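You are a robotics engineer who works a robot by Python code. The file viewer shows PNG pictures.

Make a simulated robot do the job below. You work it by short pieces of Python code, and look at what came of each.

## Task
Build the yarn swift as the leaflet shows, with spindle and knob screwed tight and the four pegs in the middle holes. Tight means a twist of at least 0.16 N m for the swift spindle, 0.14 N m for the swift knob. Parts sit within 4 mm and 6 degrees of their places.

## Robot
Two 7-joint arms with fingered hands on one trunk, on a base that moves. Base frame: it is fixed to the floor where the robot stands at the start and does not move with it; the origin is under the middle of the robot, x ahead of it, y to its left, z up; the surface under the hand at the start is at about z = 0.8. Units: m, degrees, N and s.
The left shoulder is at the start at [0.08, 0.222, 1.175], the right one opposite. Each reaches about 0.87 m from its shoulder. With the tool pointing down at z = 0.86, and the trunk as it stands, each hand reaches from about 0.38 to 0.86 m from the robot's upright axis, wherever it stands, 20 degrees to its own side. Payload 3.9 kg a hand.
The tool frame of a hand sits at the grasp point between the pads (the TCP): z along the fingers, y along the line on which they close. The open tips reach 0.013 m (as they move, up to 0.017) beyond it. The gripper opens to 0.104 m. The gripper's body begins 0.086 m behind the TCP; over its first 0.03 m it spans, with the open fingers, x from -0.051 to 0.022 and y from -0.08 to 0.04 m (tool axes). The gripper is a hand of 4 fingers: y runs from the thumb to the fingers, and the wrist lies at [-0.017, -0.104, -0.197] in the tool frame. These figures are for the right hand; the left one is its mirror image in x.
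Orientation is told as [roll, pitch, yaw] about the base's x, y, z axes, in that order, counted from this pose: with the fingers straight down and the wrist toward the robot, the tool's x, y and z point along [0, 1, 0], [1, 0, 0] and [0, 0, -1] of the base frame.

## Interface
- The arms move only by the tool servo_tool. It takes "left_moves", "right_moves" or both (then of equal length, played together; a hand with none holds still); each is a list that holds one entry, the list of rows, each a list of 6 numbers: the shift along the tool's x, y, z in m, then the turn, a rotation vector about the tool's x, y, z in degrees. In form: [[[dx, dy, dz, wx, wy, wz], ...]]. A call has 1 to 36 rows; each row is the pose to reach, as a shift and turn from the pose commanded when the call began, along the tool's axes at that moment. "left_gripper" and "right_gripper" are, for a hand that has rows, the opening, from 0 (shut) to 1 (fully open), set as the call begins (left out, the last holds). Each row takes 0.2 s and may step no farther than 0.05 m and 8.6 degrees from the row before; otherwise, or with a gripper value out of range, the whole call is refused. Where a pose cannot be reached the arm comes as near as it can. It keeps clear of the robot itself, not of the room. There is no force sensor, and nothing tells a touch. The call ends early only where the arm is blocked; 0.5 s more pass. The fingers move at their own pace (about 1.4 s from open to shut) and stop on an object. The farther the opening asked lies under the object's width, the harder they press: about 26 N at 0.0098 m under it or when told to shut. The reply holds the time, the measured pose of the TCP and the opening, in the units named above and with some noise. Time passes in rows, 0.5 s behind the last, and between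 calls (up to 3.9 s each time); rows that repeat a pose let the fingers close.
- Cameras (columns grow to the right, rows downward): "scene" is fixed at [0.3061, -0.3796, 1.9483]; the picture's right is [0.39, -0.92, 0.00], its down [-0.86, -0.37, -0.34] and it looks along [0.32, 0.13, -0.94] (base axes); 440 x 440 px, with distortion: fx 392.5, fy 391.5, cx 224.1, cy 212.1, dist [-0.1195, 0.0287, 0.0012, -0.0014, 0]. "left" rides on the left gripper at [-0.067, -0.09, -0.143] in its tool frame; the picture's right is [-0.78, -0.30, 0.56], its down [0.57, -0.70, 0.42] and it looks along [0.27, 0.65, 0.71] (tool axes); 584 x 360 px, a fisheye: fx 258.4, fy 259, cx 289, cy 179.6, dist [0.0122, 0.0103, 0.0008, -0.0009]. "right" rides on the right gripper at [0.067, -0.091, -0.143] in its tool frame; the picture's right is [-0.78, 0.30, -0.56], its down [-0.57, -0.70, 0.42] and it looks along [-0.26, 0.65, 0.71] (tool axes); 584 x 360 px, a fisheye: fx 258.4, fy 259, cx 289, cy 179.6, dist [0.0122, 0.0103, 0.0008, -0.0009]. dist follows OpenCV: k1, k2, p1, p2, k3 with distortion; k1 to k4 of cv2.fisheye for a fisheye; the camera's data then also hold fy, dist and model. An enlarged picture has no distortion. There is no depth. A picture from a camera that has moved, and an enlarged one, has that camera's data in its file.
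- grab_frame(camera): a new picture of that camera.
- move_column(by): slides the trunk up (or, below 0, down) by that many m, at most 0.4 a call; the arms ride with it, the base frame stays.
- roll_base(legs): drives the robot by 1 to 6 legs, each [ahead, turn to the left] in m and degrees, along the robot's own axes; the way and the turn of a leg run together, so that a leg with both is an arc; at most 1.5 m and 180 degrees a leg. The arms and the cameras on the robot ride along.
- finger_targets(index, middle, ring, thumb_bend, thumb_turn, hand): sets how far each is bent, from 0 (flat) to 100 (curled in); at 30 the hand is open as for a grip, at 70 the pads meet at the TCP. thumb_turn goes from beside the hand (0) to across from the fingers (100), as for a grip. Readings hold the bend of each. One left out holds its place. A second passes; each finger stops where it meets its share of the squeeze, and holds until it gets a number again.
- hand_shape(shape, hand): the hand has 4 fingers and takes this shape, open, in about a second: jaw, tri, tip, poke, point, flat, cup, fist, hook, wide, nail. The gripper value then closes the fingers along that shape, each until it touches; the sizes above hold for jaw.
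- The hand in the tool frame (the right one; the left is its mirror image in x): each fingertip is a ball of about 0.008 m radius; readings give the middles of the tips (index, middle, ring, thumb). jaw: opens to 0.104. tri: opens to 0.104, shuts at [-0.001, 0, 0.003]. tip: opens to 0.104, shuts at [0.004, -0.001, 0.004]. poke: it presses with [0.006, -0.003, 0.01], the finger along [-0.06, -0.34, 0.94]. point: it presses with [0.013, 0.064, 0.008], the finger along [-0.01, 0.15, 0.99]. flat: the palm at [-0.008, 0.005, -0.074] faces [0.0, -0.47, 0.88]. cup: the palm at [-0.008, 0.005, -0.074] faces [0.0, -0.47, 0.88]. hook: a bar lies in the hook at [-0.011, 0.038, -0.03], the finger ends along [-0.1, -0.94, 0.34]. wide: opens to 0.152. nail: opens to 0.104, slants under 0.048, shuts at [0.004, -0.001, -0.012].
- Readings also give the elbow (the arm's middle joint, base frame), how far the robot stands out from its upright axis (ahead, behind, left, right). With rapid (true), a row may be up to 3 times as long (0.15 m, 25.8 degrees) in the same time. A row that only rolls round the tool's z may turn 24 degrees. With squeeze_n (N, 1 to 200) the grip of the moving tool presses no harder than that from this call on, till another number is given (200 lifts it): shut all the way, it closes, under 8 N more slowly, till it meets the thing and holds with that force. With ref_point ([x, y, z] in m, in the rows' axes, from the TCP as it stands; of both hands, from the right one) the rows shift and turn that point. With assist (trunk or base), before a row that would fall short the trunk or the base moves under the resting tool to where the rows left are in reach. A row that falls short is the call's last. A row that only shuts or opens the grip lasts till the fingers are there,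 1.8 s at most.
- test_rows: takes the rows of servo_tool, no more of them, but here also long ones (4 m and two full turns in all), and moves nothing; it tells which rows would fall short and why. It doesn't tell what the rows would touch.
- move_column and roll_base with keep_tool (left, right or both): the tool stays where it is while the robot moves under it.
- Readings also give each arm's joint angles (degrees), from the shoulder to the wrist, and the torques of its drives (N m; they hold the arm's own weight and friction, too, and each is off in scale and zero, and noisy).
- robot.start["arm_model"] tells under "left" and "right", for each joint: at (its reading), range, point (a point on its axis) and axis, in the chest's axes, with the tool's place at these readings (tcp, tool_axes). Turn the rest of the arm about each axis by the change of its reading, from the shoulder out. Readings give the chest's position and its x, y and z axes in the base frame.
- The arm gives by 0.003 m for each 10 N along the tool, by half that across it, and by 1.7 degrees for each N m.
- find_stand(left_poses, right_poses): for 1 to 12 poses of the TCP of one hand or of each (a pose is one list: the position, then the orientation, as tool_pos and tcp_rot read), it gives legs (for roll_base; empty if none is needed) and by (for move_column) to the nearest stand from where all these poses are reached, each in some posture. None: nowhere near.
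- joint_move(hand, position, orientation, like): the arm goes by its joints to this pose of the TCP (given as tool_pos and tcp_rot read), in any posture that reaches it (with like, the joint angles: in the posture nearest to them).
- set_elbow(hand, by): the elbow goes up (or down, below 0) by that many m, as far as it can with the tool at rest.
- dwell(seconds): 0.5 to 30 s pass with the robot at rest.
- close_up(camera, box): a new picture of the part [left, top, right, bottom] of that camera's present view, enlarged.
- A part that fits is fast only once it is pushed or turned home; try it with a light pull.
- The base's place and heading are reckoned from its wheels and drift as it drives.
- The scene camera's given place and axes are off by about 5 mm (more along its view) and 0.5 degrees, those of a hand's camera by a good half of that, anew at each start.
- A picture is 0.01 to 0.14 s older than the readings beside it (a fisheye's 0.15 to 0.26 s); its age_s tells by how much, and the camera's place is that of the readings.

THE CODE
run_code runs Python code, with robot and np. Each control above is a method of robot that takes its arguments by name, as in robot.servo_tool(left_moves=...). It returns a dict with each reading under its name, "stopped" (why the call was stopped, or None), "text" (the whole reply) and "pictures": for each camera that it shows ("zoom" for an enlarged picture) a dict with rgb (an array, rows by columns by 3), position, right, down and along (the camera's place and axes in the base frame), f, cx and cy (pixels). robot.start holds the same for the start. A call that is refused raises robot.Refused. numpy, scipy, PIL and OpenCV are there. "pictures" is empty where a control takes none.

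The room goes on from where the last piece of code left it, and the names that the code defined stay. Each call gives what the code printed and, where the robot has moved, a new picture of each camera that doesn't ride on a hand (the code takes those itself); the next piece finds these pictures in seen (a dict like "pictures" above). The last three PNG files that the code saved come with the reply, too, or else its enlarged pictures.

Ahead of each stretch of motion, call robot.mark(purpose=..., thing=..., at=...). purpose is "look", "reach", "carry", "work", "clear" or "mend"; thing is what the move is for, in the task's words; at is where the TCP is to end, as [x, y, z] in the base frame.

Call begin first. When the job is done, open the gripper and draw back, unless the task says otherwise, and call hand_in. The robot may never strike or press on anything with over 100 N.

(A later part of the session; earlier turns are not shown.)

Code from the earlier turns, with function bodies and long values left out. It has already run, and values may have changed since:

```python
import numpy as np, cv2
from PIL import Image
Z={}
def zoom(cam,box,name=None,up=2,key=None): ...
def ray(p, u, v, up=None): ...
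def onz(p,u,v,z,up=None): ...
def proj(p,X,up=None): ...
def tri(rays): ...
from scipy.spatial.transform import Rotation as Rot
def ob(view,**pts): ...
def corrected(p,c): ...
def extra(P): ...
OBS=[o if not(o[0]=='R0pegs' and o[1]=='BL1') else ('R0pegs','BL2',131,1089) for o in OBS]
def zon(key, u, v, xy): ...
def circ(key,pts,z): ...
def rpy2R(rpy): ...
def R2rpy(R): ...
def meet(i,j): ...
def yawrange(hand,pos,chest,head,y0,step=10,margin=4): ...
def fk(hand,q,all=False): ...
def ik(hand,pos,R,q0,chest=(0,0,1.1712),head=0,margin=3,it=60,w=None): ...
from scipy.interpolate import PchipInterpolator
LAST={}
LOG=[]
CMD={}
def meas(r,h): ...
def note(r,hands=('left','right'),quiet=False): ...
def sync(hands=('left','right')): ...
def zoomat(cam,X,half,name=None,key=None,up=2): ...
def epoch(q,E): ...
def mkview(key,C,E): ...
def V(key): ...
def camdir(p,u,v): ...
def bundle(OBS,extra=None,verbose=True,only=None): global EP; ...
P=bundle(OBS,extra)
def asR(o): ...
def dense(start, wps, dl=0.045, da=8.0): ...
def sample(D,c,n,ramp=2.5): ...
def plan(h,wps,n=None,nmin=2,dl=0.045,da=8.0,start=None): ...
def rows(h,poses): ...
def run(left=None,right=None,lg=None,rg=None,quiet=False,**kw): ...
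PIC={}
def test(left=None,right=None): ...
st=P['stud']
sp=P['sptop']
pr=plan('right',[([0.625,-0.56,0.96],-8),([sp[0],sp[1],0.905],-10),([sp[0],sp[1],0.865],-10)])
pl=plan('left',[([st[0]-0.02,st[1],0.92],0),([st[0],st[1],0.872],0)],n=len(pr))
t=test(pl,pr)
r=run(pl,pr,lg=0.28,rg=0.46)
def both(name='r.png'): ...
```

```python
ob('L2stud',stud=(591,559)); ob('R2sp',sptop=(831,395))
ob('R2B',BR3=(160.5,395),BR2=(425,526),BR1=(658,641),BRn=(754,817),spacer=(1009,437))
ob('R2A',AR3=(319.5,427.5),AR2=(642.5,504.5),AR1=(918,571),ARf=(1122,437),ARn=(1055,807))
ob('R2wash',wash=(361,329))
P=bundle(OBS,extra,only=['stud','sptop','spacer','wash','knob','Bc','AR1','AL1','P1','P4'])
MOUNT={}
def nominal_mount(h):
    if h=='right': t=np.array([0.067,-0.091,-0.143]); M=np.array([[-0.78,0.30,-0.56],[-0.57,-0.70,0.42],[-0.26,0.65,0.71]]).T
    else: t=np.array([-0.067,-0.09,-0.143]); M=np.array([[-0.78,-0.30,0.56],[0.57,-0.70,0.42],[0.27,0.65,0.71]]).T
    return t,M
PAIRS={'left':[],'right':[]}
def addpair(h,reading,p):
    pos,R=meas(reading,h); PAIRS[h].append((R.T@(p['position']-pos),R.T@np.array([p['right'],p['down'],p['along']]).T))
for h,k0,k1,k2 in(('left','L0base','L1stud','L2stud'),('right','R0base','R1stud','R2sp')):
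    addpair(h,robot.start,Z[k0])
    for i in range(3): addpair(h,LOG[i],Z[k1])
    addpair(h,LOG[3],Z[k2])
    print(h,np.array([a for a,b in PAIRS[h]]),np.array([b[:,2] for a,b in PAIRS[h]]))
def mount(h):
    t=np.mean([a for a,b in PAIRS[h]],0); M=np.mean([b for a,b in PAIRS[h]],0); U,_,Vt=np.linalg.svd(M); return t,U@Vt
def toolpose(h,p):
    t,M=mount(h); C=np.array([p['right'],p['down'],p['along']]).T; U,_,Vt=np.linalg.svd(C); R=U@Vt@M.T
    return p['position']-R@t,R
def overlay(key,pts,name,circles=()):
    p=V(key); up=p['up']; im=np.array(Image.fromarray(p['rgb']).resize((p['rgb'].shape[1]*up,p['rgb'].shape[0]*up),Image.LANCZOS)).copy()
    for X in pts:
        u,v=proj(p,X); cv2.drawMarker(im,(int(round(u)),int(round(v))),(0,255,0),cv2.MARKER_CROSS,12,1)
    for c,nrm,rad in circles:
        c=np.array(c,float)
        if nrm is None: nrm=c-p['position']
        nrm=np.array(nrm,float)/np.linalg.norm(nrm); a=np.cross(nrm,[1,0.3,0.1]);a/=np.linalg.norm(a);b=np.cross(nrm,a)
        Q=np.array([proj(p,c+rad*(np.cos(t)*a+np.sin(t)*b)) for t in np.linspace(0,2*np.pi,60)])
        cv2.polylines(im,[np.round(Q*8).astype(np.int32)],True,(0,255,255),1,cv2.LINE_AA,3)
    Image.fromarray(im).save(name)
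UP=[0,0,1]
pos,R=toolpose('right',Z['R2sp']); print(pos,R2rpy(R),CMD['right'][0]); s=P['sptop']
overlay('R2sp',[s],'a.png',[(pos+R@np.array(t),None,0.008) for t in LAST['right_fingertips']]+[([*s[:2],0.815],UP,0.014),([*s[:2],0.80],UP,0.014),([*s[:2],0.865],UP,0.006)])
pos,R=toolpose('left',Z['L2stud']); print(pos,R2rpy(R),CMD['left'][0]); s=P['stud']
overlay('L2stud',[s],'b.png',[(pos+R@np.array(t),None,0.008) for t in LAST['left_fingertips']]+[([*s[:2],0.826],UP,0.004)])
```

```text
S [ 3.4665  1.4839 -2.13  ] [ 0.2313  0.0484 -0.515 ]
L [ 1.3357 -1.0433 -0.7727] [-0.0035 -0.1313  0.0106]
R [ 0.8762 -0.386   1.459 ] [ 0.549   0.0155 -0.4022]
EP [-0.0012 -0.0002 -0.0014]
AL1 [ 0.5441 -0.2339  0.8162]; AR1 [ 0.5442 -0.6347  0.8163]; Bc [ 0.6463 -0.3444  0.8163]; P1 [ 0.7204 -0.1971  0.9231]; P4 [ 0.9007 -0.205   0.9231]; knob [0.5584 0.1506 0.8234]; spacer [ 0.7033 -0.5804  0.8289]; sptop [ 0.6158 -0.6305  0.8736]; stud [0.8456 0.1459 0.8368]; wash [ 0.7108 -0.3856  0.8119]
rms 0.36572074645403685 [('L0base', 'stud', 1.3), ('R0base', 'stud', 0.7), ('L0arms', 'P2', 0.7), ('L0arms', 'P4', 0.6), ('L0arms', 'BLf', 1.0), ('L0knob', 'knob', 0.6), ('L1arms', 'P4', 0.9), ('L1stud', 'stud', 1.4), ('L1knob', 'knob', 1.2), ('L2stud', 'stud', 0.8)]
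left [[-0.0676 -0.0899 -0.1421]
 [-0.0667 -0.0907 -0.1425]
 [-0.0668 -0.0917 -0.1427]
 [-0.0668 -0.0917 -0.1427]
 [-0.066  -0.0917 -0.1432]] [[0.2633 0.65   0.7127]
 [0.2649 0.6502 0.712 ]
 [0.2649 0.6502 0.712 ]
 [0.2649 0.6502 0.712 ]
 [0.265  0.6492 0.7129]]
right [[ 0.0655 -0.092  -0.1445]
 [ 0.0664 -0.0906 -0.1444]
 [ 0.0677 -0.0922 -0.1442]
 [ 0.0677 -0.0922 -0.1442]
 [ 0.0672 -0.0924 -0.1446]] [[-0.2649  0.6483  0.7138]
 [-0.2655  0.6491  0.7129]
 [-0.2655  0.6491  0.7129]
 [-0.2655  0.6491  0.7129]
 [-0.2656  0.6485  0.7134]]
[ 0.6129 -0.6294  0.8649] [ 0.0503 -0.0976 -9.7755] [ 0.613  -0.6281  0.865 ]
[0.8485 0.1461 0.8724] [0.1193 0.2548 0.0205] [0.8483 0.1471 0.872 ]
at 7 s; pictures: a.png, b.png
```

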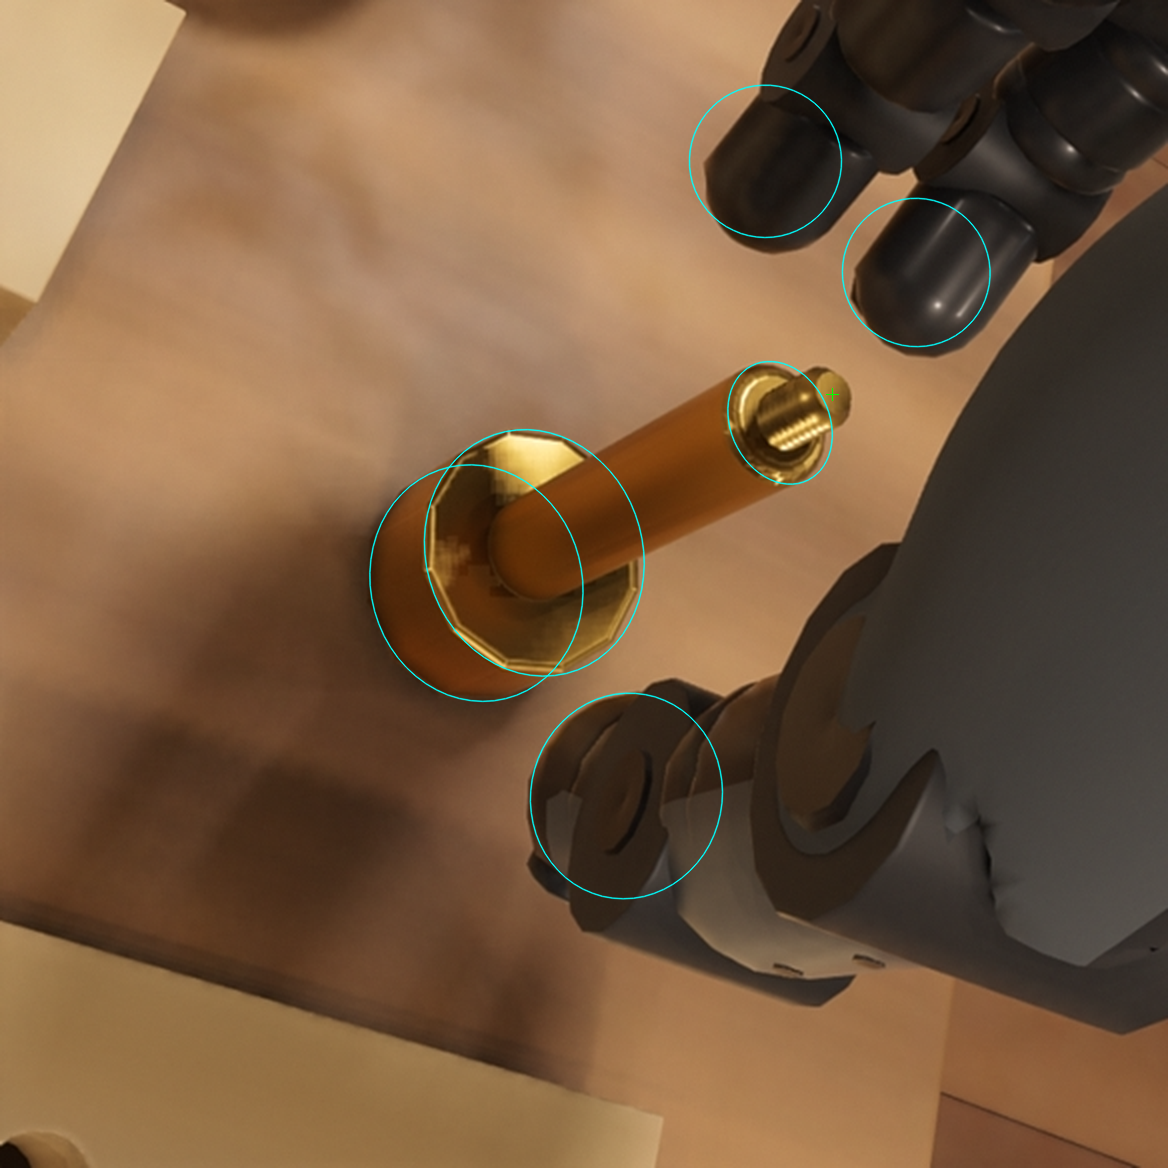

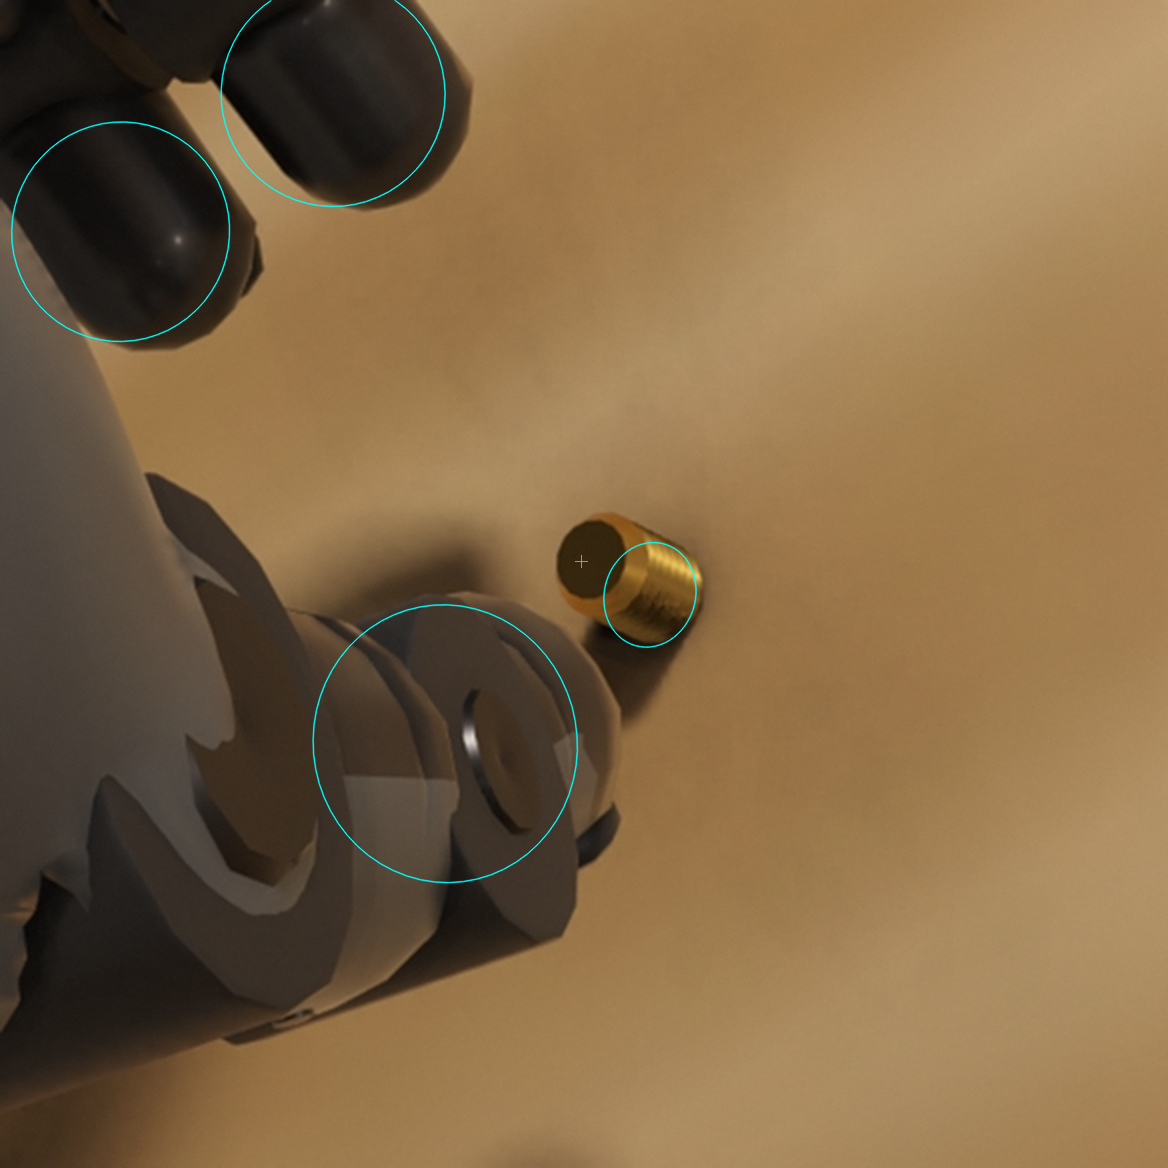

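```python
def campose(h,add=True):
    p=robot.grab_frame(camera=h)['pictures'][h]
    if add: addpair(h,LAST,p)
    return toolpose(h,p)
def resync(h,add=True):
    pos,R=campose(h,add); print(h,'cam-derived',pos,R2rpy(R),'minus cmd',(pos-CMD[h][0])*1000,np.degrees(Rot.from_matrix(R@CMD[h][1].T).as_rotvec())); CMD[h]=(pos,R)
def look(h,add=True):
    pos,R=campose(h,add); print(h,'cam-derived',pos,R2rpy(R),'minus cmd',(pos-CMD[h][0])*1000,np.degrees(Rot.from_matrix(R@CMD[h][1].T).as_rotvec())); return pos,R
resync('left',False); resync('right',False)
robot.mark(purpose='reach',thing='swift base and swift spindle',at=[0.616,-0.629,0.8135])
pr=plan('right',[([0.616,-0.629,0.84],-10),([0.616,-0.629,0.8135],-10)],n=5)
pl=plan('left',[([0.846,0.146,0.855],0),([0.846,0.146,0.8385],0)],n=5)
r=run(pl,pr)
look('left');look('right')
zoomat('left',P['stud'],45,'a.png','L3stud'); zoomat('right',[0.616,-0.63,0.83],70,'b.png','R3sp')
```

```text
left cam-derived [0.8485 0.1461 0.8724] [0.1193 0.2548 0.0205] minus cmd [ 0.2069 -1.0651  0.4293] [0.1193 0.2549 0.0203]
right cam-derived [ 0.6129 -0.6294  0.8649] [ 0.0503 -0.0976 -9.7755] minus cmd [-0.1285 -1.3653 -0.0742] [ 0.0328 -0.1048  0.2245]
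t 8.2 stopped None
  left [0.8456, 0.1461, 0.839] [0.1, 0.0, 0.0] w 0.0296 elbow [0.4346, 0.3143, 0.9704] q [34.3, 25.8, -33.1, 87.0, 17.1, -71.8, 40.3] tq [10.27, 2.58, 8.02, 7.09, -1.14, 0.31, 0.12]
  right [0.6157, -0.6289, 0.8144] [0.1, 0.0, -10.2] w 0.0473 elbow [0.2412, -0.409, 0.9442] q [-4.4, 36.4, 31.9, 92.2, 44.5, -70.7, -16.1] tq [7.38, 11.99, 5.04, 7.79, -0.56, 0.78, 0.2]
left cam-derived [0.8469 0.1452 0.8386] [ 0.0005  0.0619 -0.0106] minus cmd [ 0.8573 -0.8476  0.1278] [ 0.0005  0.0619 -0.0106]
right cam-derived [ 0.6158 -0.6286  0.8129] [  0.0451   0.02   -10.2382] minus cmd [-0.2414  0.3747 -0.642 ] [ 0.0479  0.0117 -0.2382]
at 8 s; pictures: scene, a.png, b.png
```

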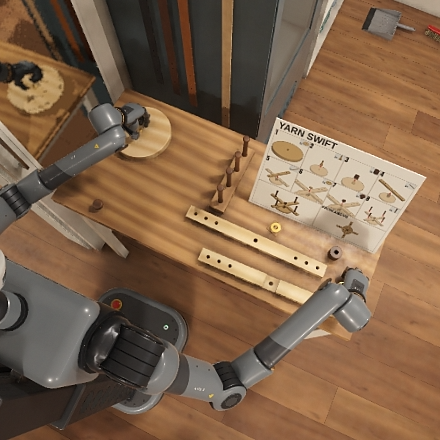

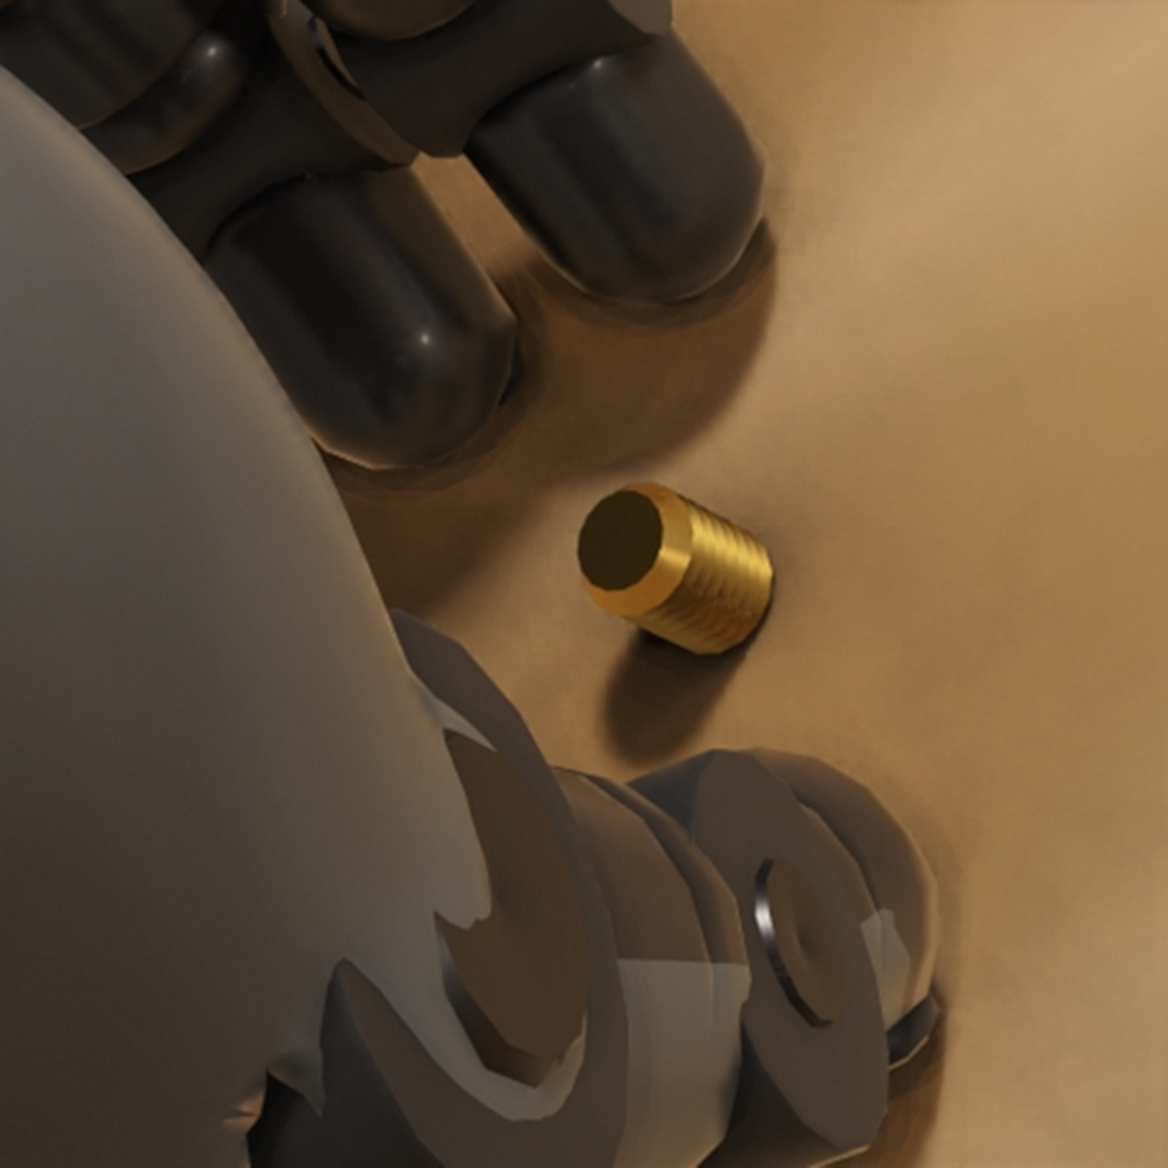

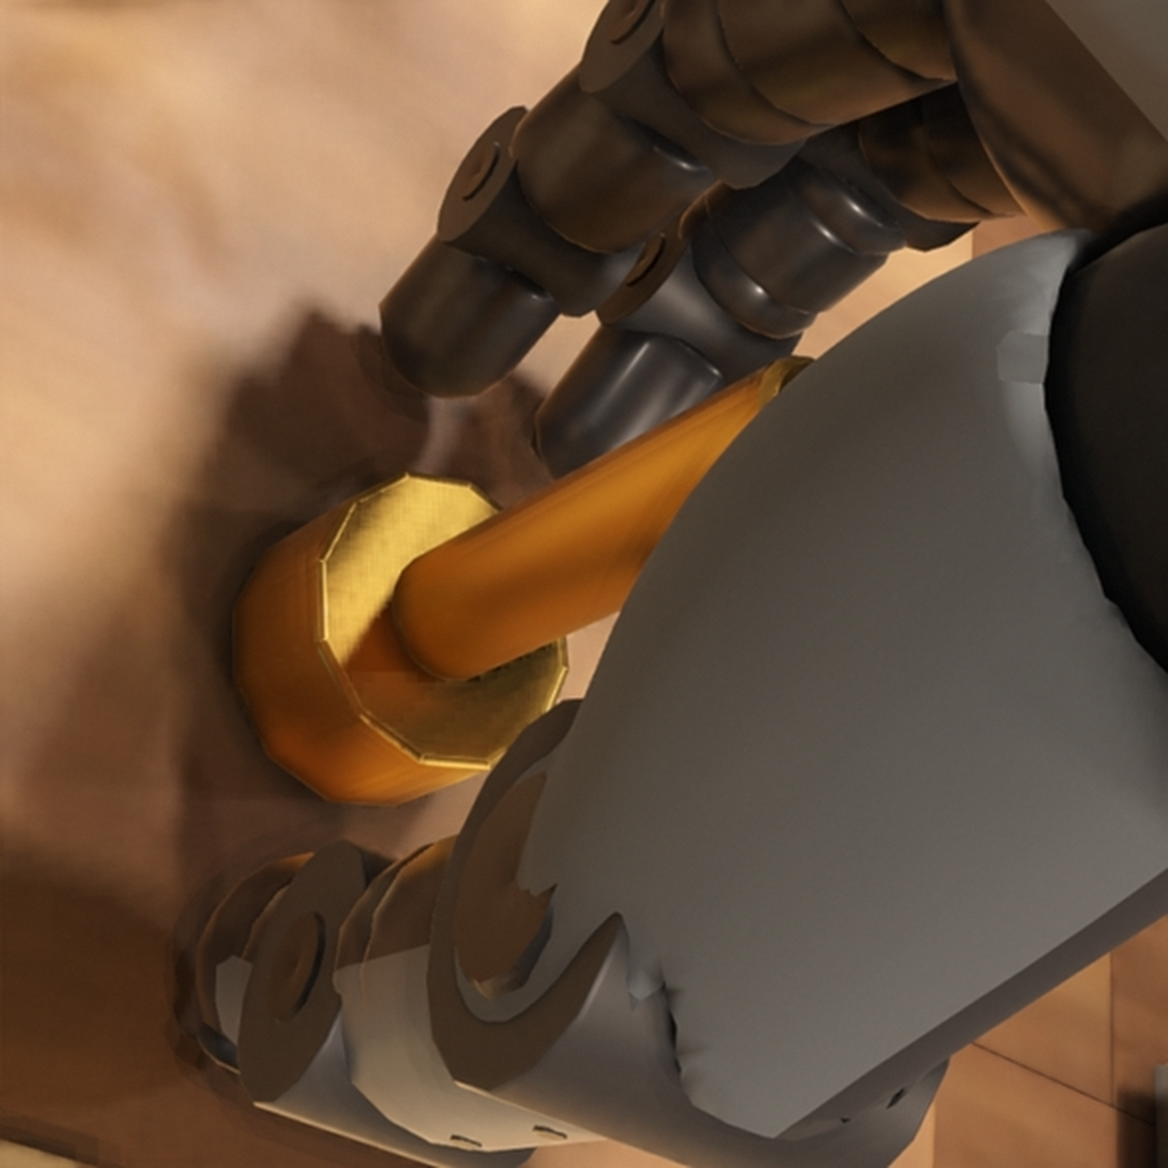

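```python
r=run([CMD['left']],[CMD['right']],lg=0,rg=0,squeeze_n=15)
print(r['left_fingertips'],r['right_fingertips'],r['left_bend'],r['right_bend'])
look('left');look('right')
zoomat('left',P['stud'],45,'a.png','L4stud'); zoomat('right',[0.616,-0.63,0.83],70,'b.png','R4sp')
```

```text
t 9.7 stopped None
  left [0.8451, 0.1456, 0.8395] [0.1, 0.2, 0.0] w 0.0 elbow [0.4346, 0.3143, 0.9704] q [34.4, 25.8, -33.1, 86.9, 17.3, -72.0, 40.2] tq [10.66, 2.9, 8.15, 6.24, -1.41, 0.38, 0.14]
  right [0.6154, -0.6291, 0.8145] [0.1, -0.1, -10.2] w 0.0192 elbow [0.2412, -0.409, 0.9442] q [-4.4, 36.4, 31.9, 92.2, 44.5, -70.6, -16.1] tq [7.18, 11.97, 5.13, 7.73, -0.49, 0.82, 0.2]
[[-0.0074, 0.007, 0.0037], [0.0111, 0.0045, 0.0037], [0.029, -0.0074, -0.0547], [-0.0003, -0.0094, 0.0028]] [[0.0081, 0.0169, 0.0038], [-0.0108, 0.0147, 0.0032], [-0.0302, -0.0067, -0.0541], [-0.0001, -0.0212, 0.0027]] [70.0, 71.0, 95.0, 70.0, 100.0] [63.0, 65.0, 95.0, 61.0, 100.0]
left cam-derived [0.8453 0.1457 0.8391] [-0.001   0.258   0.0084] minus cmd [-0.7111 -0.2807  0.5557] [-0.001   0.258   0.0084]
right cam-derived [ 0.6155 -0.6289  0.8132] [  0.0308  -0.0422 -10.2294] minus cmd [-0.529   0.0653 -0.3093] [ 0.0229 -0.0469 -0.2294]
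at 10 s; pictures: scene, a.png, b.png
```

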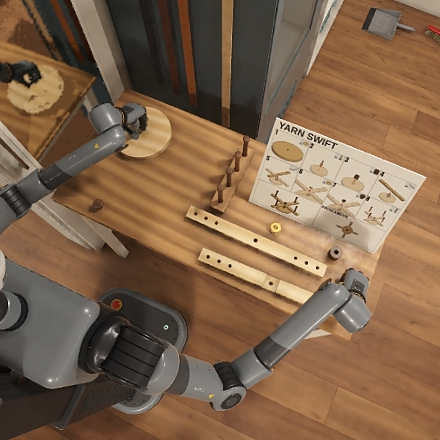

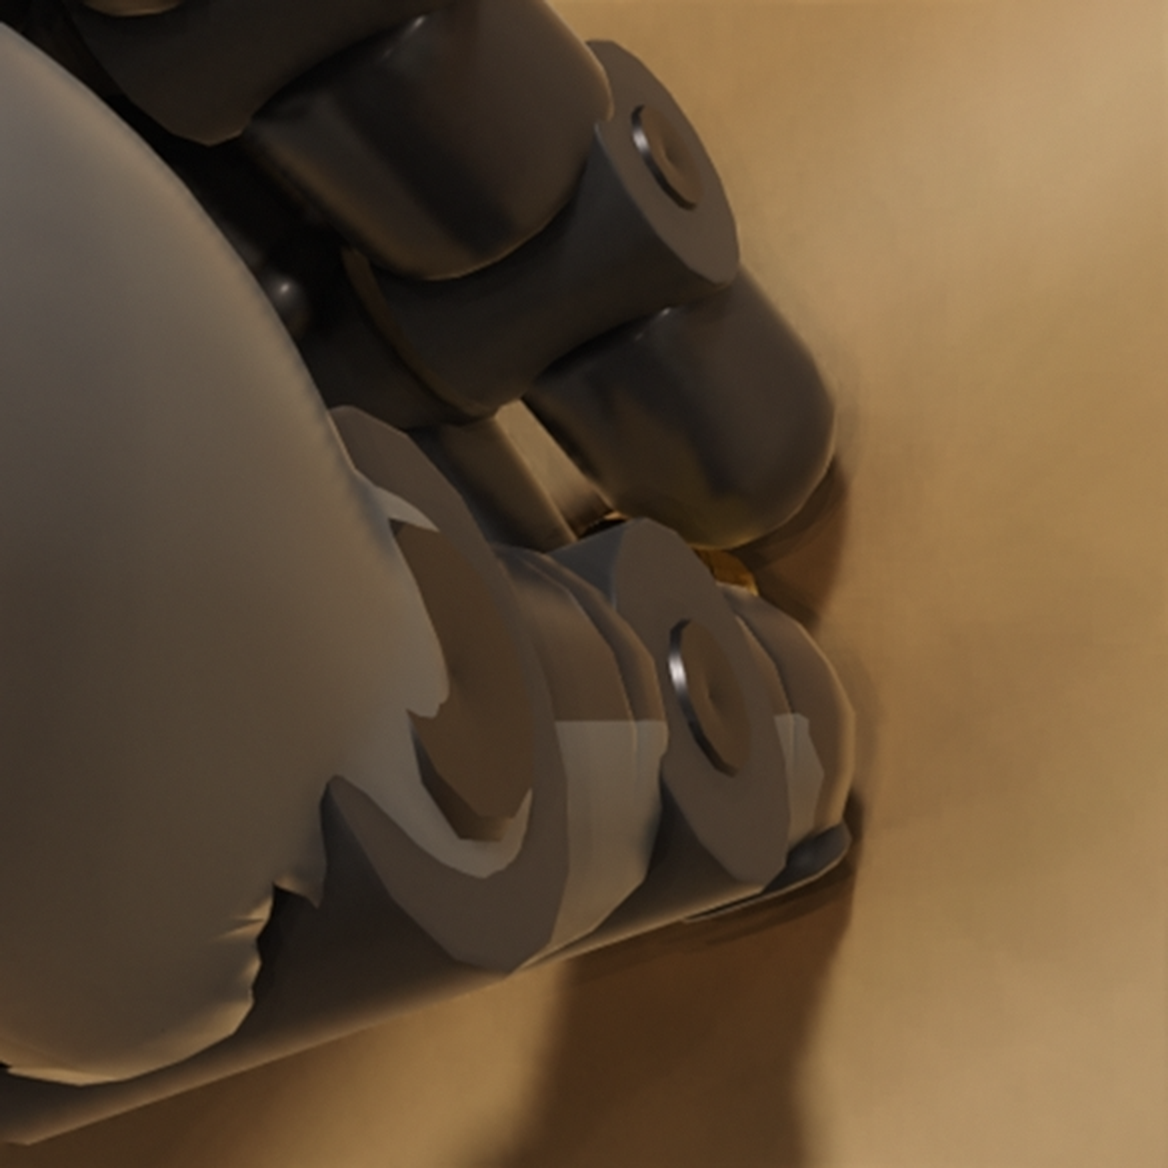

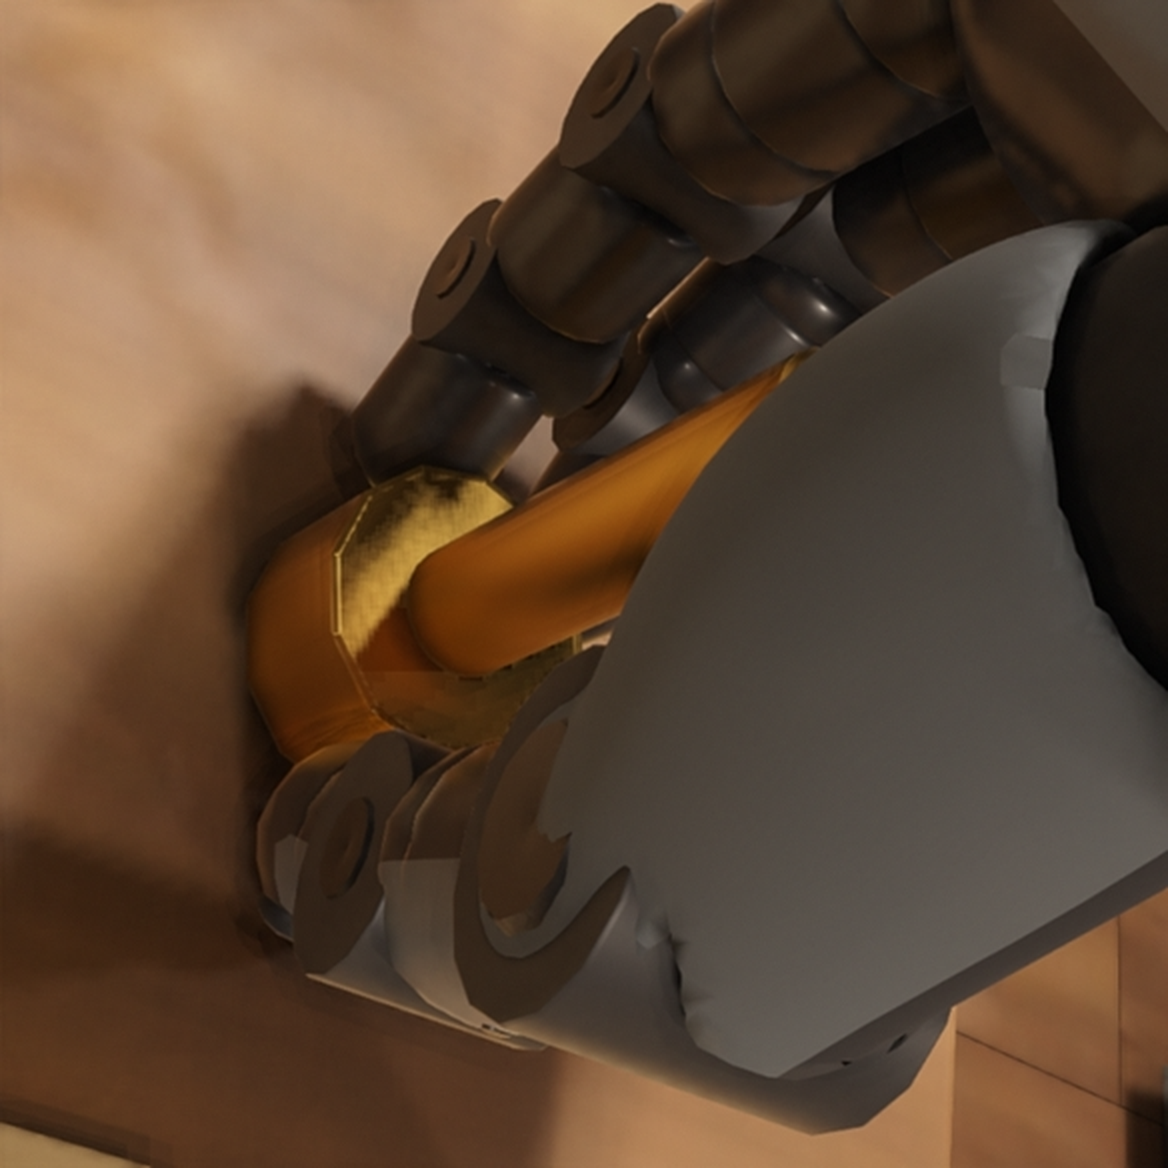

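```python
robot.mark(purpose='carry',thing='swift base and swift spindle',at=[0.69,0.07,0.8385])
pr=plan('right',[([0.616,-0.629,0.845],-10),([0.62,-0.56,0.93],10),([0.63,-0.33,0.96],70)],n=16)
pl=plan('left',[([0.69,0.07,0.8385],0)],n=16)
test(pl,pr)
r=run(pl,pr)
print(r['left_fingertips'],r['right_fingertips'])
look('left');look('right')
both()
zoomat('right',CMD['right'][0]+[0,0,0.01],60,'b.png','R5sp')
```

```text
TEST every row is in reach
left fingertips at the last pose, as now bent (base frame): [[0.698, 0.064, 0.834], [0.695, 0.082, 0.834], [0.684, 0.101, 0.892], [0.682, 0.071, 0.835]]
right fingertips at the last pose, as now bent (base frame): [[0.631, -0.31, 0.956], [0.648, -0.319, 0.956], [0.658, -0.346, 1.014], [0.625, -0.349, 0.957]]
t 13.4 stopped None
  left [0.6912, 0.07, 0.8371] [-0.3, -0.4, -0.1] w 0.0 elbow [0.3499, 0.3217, 0.9209] q [16.9, 24.9, -42.8, 116.3, 0.9, -85.8, 52.7] tq [7.91, -0.28, 7.24, 7.43, -1.37, 0.27, 0.07]
  right [0.6328, -0.329, 0.9609] [0.1, 0.0, 69.7] w 0.0147 elbow [0.2979, -0.4502, 1.0024] q [6.4, 51.0, 14.8, 118.8, 89.1, -98.1, -40.7] tq [10.9, 8.63, 6.78, 4.48, -0.12, 0.78, 0.21]
[[-0.0068, 0.0014, 0.0019], [0.0108, -0.0021, 0.0005], [0.0302, -0.0049, -0.065], [0.0012, -0.0031, 0.0002]] [[0.0078, 0.0167, 0.0047], [-0.0113, 0.0144, 0.0035], [-0.0302, -0.0045, -0.0651], [0.0004, -0.0195, 0.0031]]
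left cam-derived [0.6906 0.0721 0.838 ] [-0.1825 -0.3613 -0.0918] minus cmd [ 0.6146  2.0571 -0.4918] [-0.1828 -0.3611 -0.0924]
right cam-derived [ 0.6326 -0.3286  0.96  ] [-0.0096  0.0793 69.6902] minus cmd [ 2.5683  1.4382 -0.0241] [-0.0778  0.0183 -0.3098]
at 13 s; pictures: scene, r.png, b.png
```

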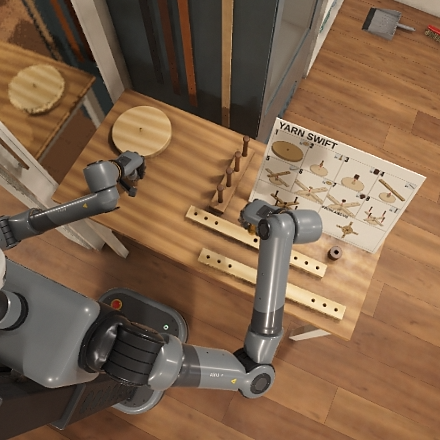

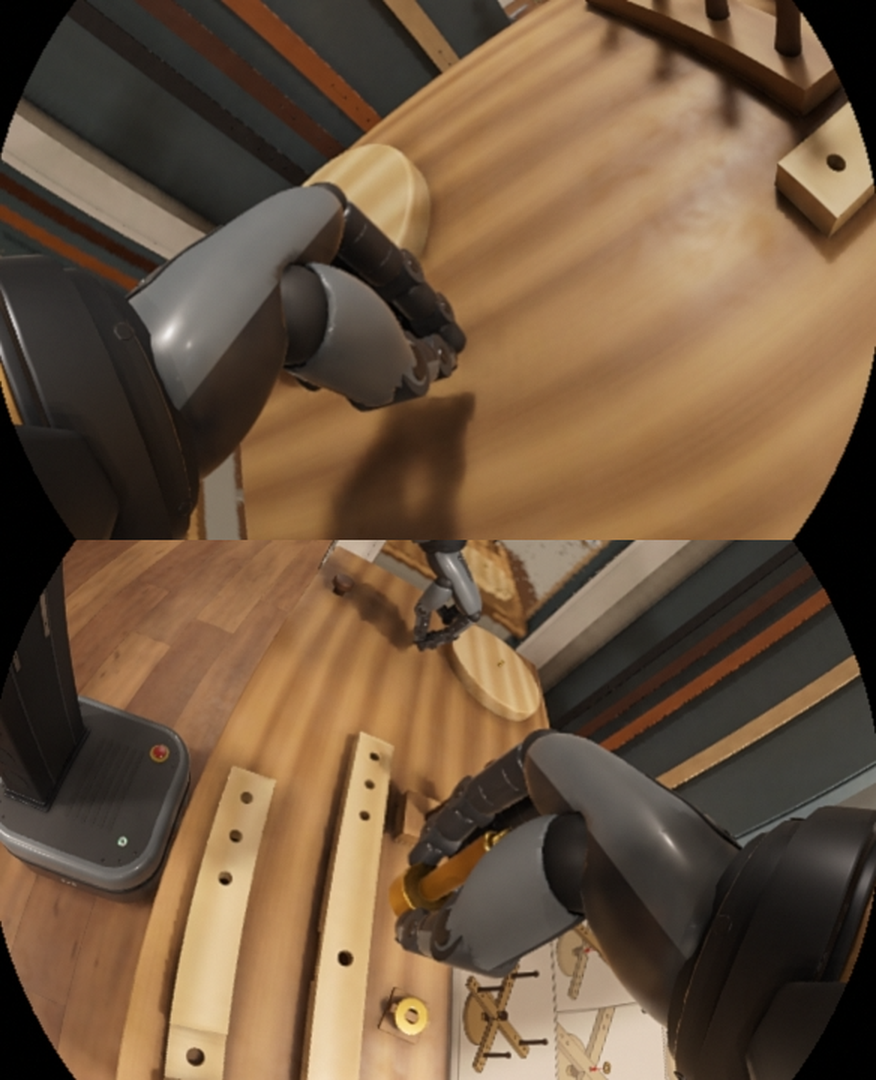

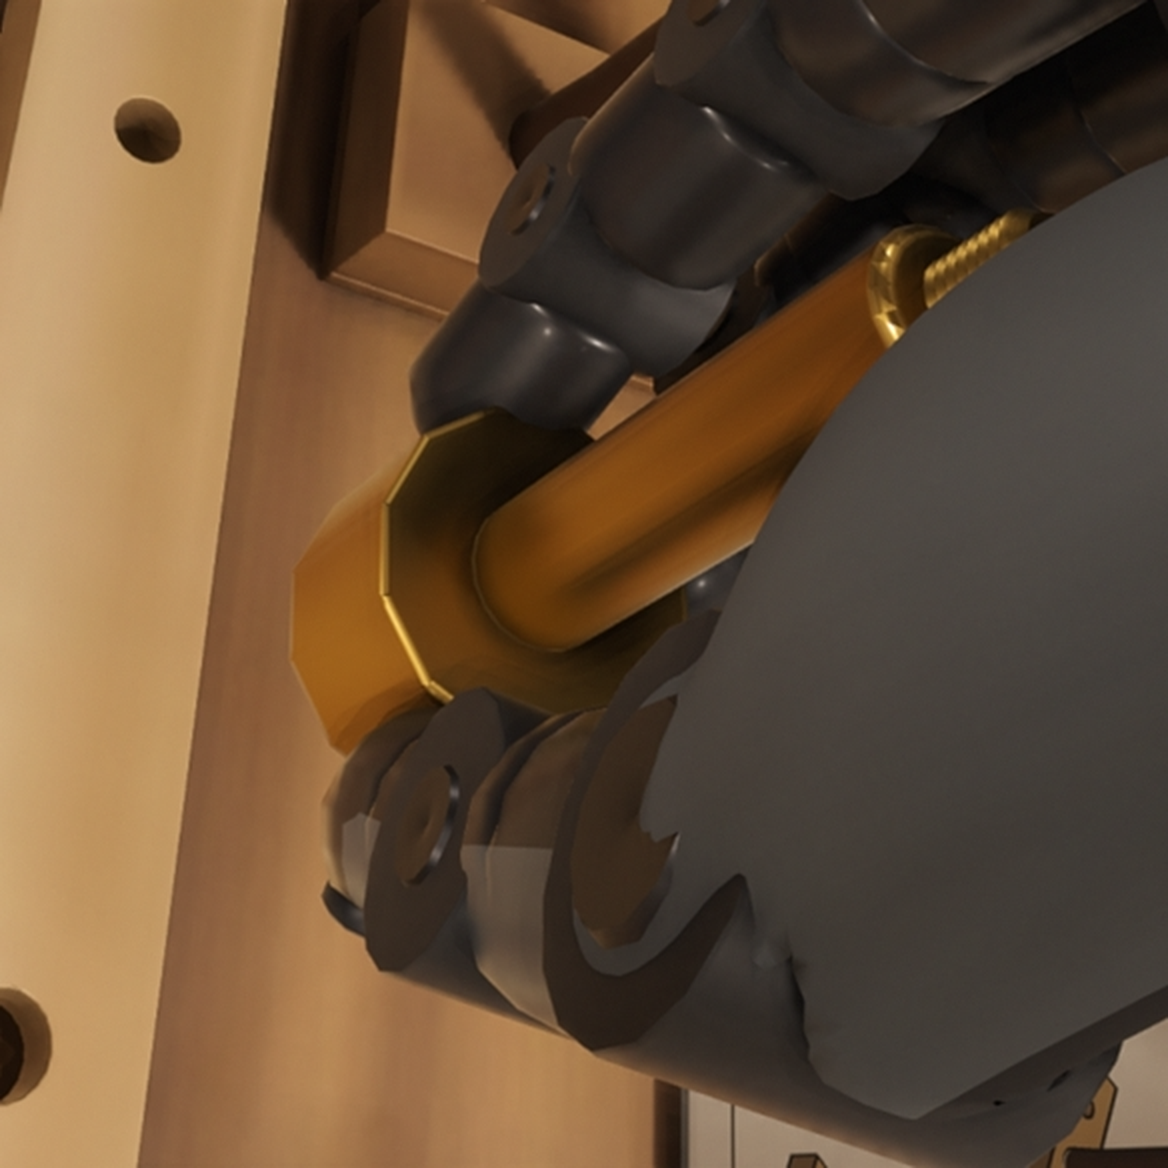

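```python
p=zoom('scene',[105,96,179,170],'a.png',key='S5base')
a=Z['S0base']['rgb'].astype(float);b=p['rgb'].astype(float)
Image.fromarray(np.clip(128+3*(a-b),0,255).astype(np.uint8)).resize((880,880)).save('b.png')
print(onz(V('S0base'),429,400,0.837))
print(LAST['left_bend'],LAST['right_bend'])
```

```text
[0.8458 0.1458 0.837 ]
[72.0, 73.0, 100.0, 72.0, 100.0] [62.0, 66.0, 100.0, 63.0, 100.0]
at 13 s; pictures: a.png, b.png
```

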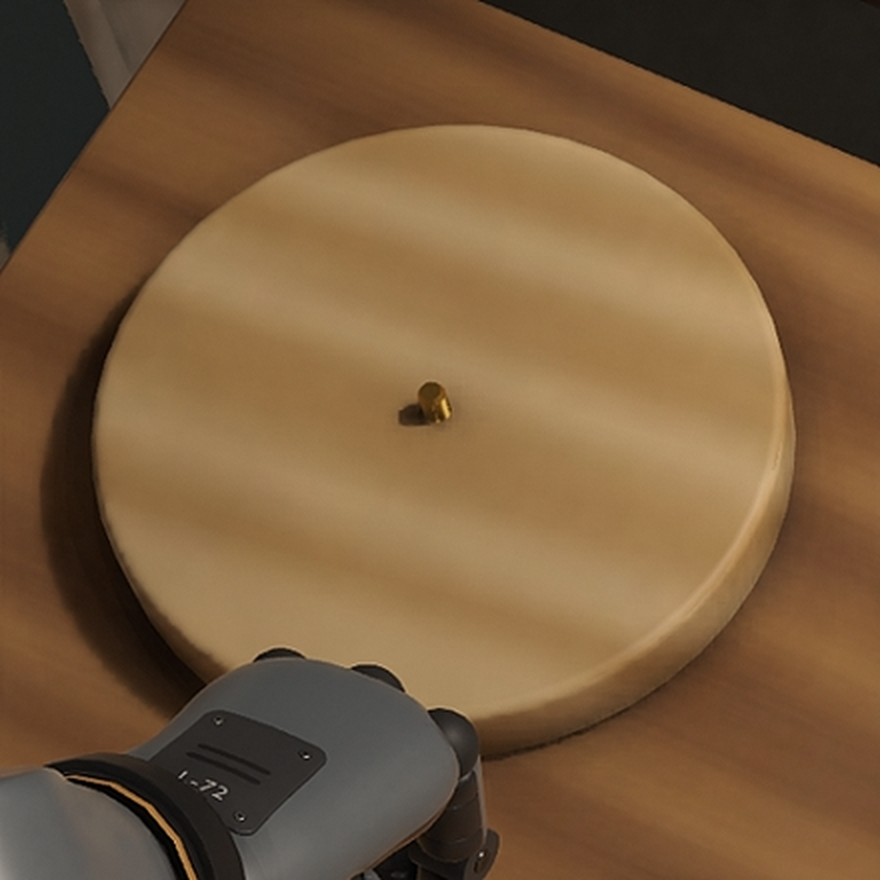

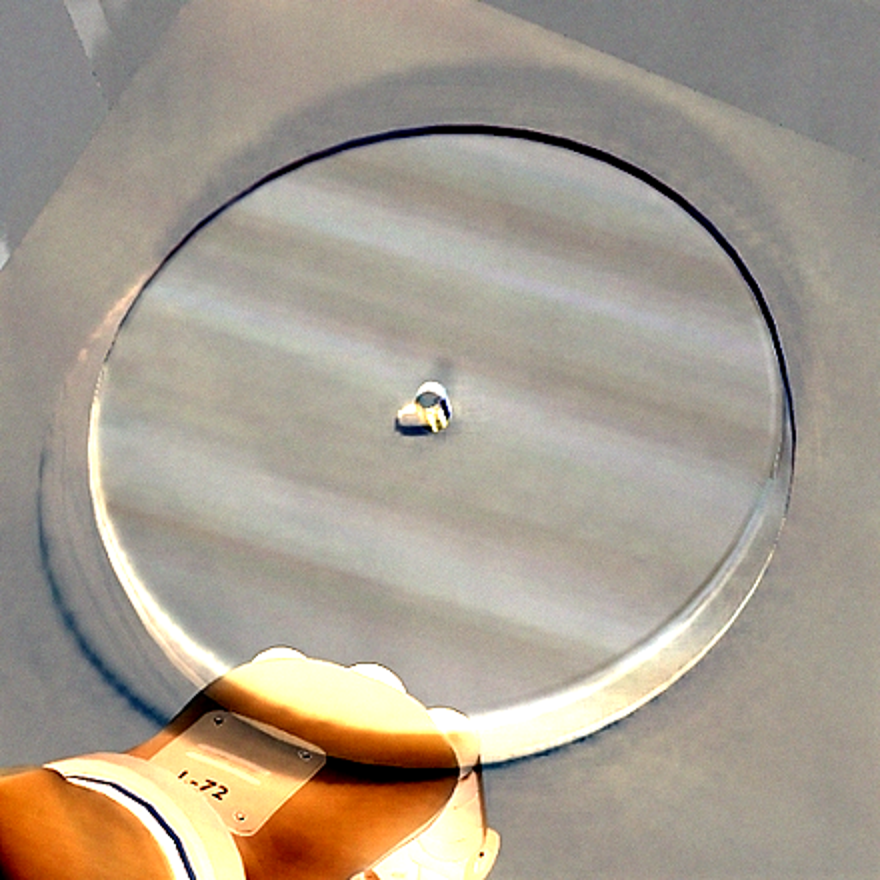

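```python
c0=onz(V('S5base'),432,391,0.837); print(c0)
tgt=np.array([0.69,0.07]); u=(c0[:2]-tgt)/np.linalg.norm(c0[:2]-tgt); yw=np.degrees(np.arctan2(u[1],u[0])); print(yw)
Rh=rpy2R([0,19,yw]); F=np.array([0.001,0.038,0.004])
def tcp_for(Fw,R=Rh): return np.array(Fw)-R@F
A_=np.r_[c0[:2]+0.114*u,0.8125]; B_=np.r_[tgt+0.107*u,0.8125]
print(tcp_for(A_),tcp_for(B_),'thumb',tcp_for(A_)+Rh@np.array([0,-0.04,0.002]))
pl1=plan('left',[([0.75,0.10,0.875],[0,6,8]),(tcp_for(A_)+[-0.03,-0.015,0.05],[0,17,yw-2]),(tcp_for(A_)+[0,0,0.025],Rh),(tcp_for(A_),Rh)],dl=0.04)
pl2=plan('left',[(tcp_for(B_),Rh)],start=pl1[-1],n=12)
print(len(pl1)); test(pl1+pl2)
q=np.array(LAST['left_joint angles'])
for p_,R_ in pl1+pl2:
    q,e=ik('left',p_,R_,q,(0.169,0,1.172)); print(p_,np.round(q),round(e,2),fk('left',q,True)[2][3]+[0.169,0,1.172])
```

```text
[0.8488 0.1464 0.837 ]
25.69023340910876
[0.9208 0.1799 0.8287] [0.7557 0.1005 0.8287] thumb [0.8861 0.1632 0.8398]
10
TEST every row is in reach
left fingertips at the last pose, as now bent (base frame): [[0.76, 0.095, 0.826], [0.75, 0.11, 0.829], [0.758, 0.135, 0.891], [0.753, 0.1, 0.828]]
[0.6972 0.0737 0.8453] [ 19.  24. -42. 115.   3. -88.  52.] 0.0 [0.3604 0.3152 0.9226]
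[0.7154 0.083  0.8606] [ 23.  23. -39. 113.   6. -92.  52.] 0.01 [0.3791 0.3082 0.9293]
[0.747  0.0986 0.8747] [ 28.  21. -34. 106.  10. -95.  51.] 0.03 [0.4067 0.2979 0.9425]
[0.7817 0.1149 0.8765] [ 34.  20. -31.  97.  14. -95.  51.] 0.03 [0.4315 0.2883 0.9579]
[0.8166 0.1308 0.8776] [ 40.  19. -29.  87.  16. -94.  52.] 0.04 [0.4563 0.278  0.9776]
[0.8516 0.1466 0.8783] [ 46.  18. -27.  74.  19. -92.  51.] 0.07 [0.4813 0.266  1.0029]
[0.8863 0.1628 0.8786] [ 55.  17. -26.  59.  23. -88.  50.] 0.0 [0.5068 0.2496 1.0369]
[0.9166 0.1778 0.8635] [ 65.  14. -28.  36.  27. -79.  47.] 0.01 [0.5296 0.22   1.0812]
[0.9208 0.1799 0.8392] [ 69.  11. -30.  23.  30. -72.  45.] 0.05 [0.5344 0.1992 1.0968]
[0.9208 0.1799 0.8287] [ 72.  10. -36.  16.  36. -68.  44.] 0.09 [0.5363 0.186  1.1071]
[0.9162 0.1777 0.8287] [ 67.  10. -25.  25.  24. -72.  45.] 0.1 [0.5305 0.1992 1.0856]
[0.9051 0.1723 0.8287] [ 61.  11. -23.  37.  20. -78.  47.] 0.01 [0.5196 0.2144 1.0581]
[0.8883 0.1643 0.8287] [ 55.  12. -22.  47.  18. -82.  49.] 0.0 [0.5061 0.2251 1.033 ]
[0.8716 0.1563 0.8287] [ 51.  12. -22.  55.  16. -86.  50.] 0.03 [0.4938 0.2312 1.0141]
[0.8549 0.1482 0.8287] [ 47.  11. -22.  62.  14. -89.  51.] 0.01 [0.482  0.2349 0.9986]
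[0.8382 0.1402 0.8287] [ 44.  11. -22.  68.  13. -92.  53.] 0.01 [0.4705 0.2371 0.9853]
[0.8215 0.1321 0.8287] [ 41.  11. -22.  73.  12. -94.  54.] 0.01 [0.4593 0.2383 0.9735]
[0.8048 0.1241 0.8287] [ 38.  10. -23.  78.  10. -96.  55.] 0.0 [0.4482 0.2386 0.9629]
[0.7881 0.1161 0.8287] [ 35.  10. -24.  82.   9. -98.  56.] 0.0 [0.4373 0.2384 0.9534]
[0.7714 0.108  0.8287] [  33.    9.  -25.   86.    8. -100.   57.] 0.0 [0.4265 0.2377 0.9447]
[0.7603 0.1027 0.8287] [  31.    9.  -25.   88.    7. -101.   58.] 0.0 [0.4193 0.237  0.9395]
[0.7557 0.1005 0.8287] [  30.    9.  -26.   89.    6. -102.   58.] 0.04 [0.4164 0.2367 0.9374]
at 13 s; pictures: scene
```

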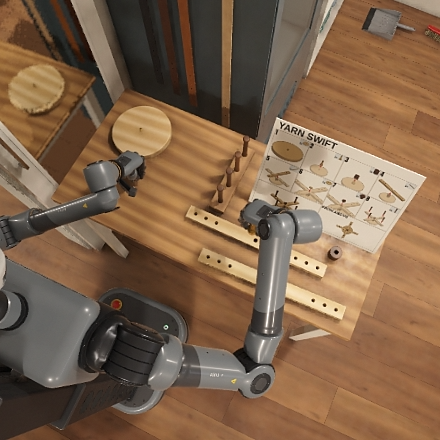

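```python
robot.mark(purpose='mend',thing='swift base',at=[float(x) for x in tcp_for(A_)])
r=run(pl1,None,lg=0.58)
print(r['left_fingertips']); pos,R=look('left'); print([pos+R@np.array(t) for t in r['left_fingertips']],r['chest position'])
zoom('scene',[105,85,185,165],'a.png',key='S6base'); both()
```

```text
t 15.9 stopped None
  left [0.9209, 0.181, 0.8293] [-0.1, 18.8, 25.6] w 0.0597 elbow [0.5339, 0.1938, 1.1024] q [70.6, 11.7, -39.1, 20.0, 38.5, -68.6, 45.1] tq [14.99, 4.41, 2.97, 6.0, -1.34, 0.28, 0.18]
[[-0.0097, 0.038, 0.004], [0.0111, 0.0379, 0.0039], [0.0307, -0.0062, -0.0543], [0.0004, -0.0387, 0.0028]]
left cam-derived [0.9217 0.181  0.8286] [-0.0545 19.0085 25.6234] minus cmd [ 0.9188  1.1328 -0.028 ] [-0.0502 -0.0146 -0.0491]
[array([0.9571, 0.1873, 0.8125]), array([0.948 , 0.206 , 0.8126]), array([0.919 , 0.2139, 0.882 ]), array([0.8877, 0.1652, 0.8386])] [0.1688, 0.0, 1.1727]
at 16 s; pictures: scene, a.png, r.png
```

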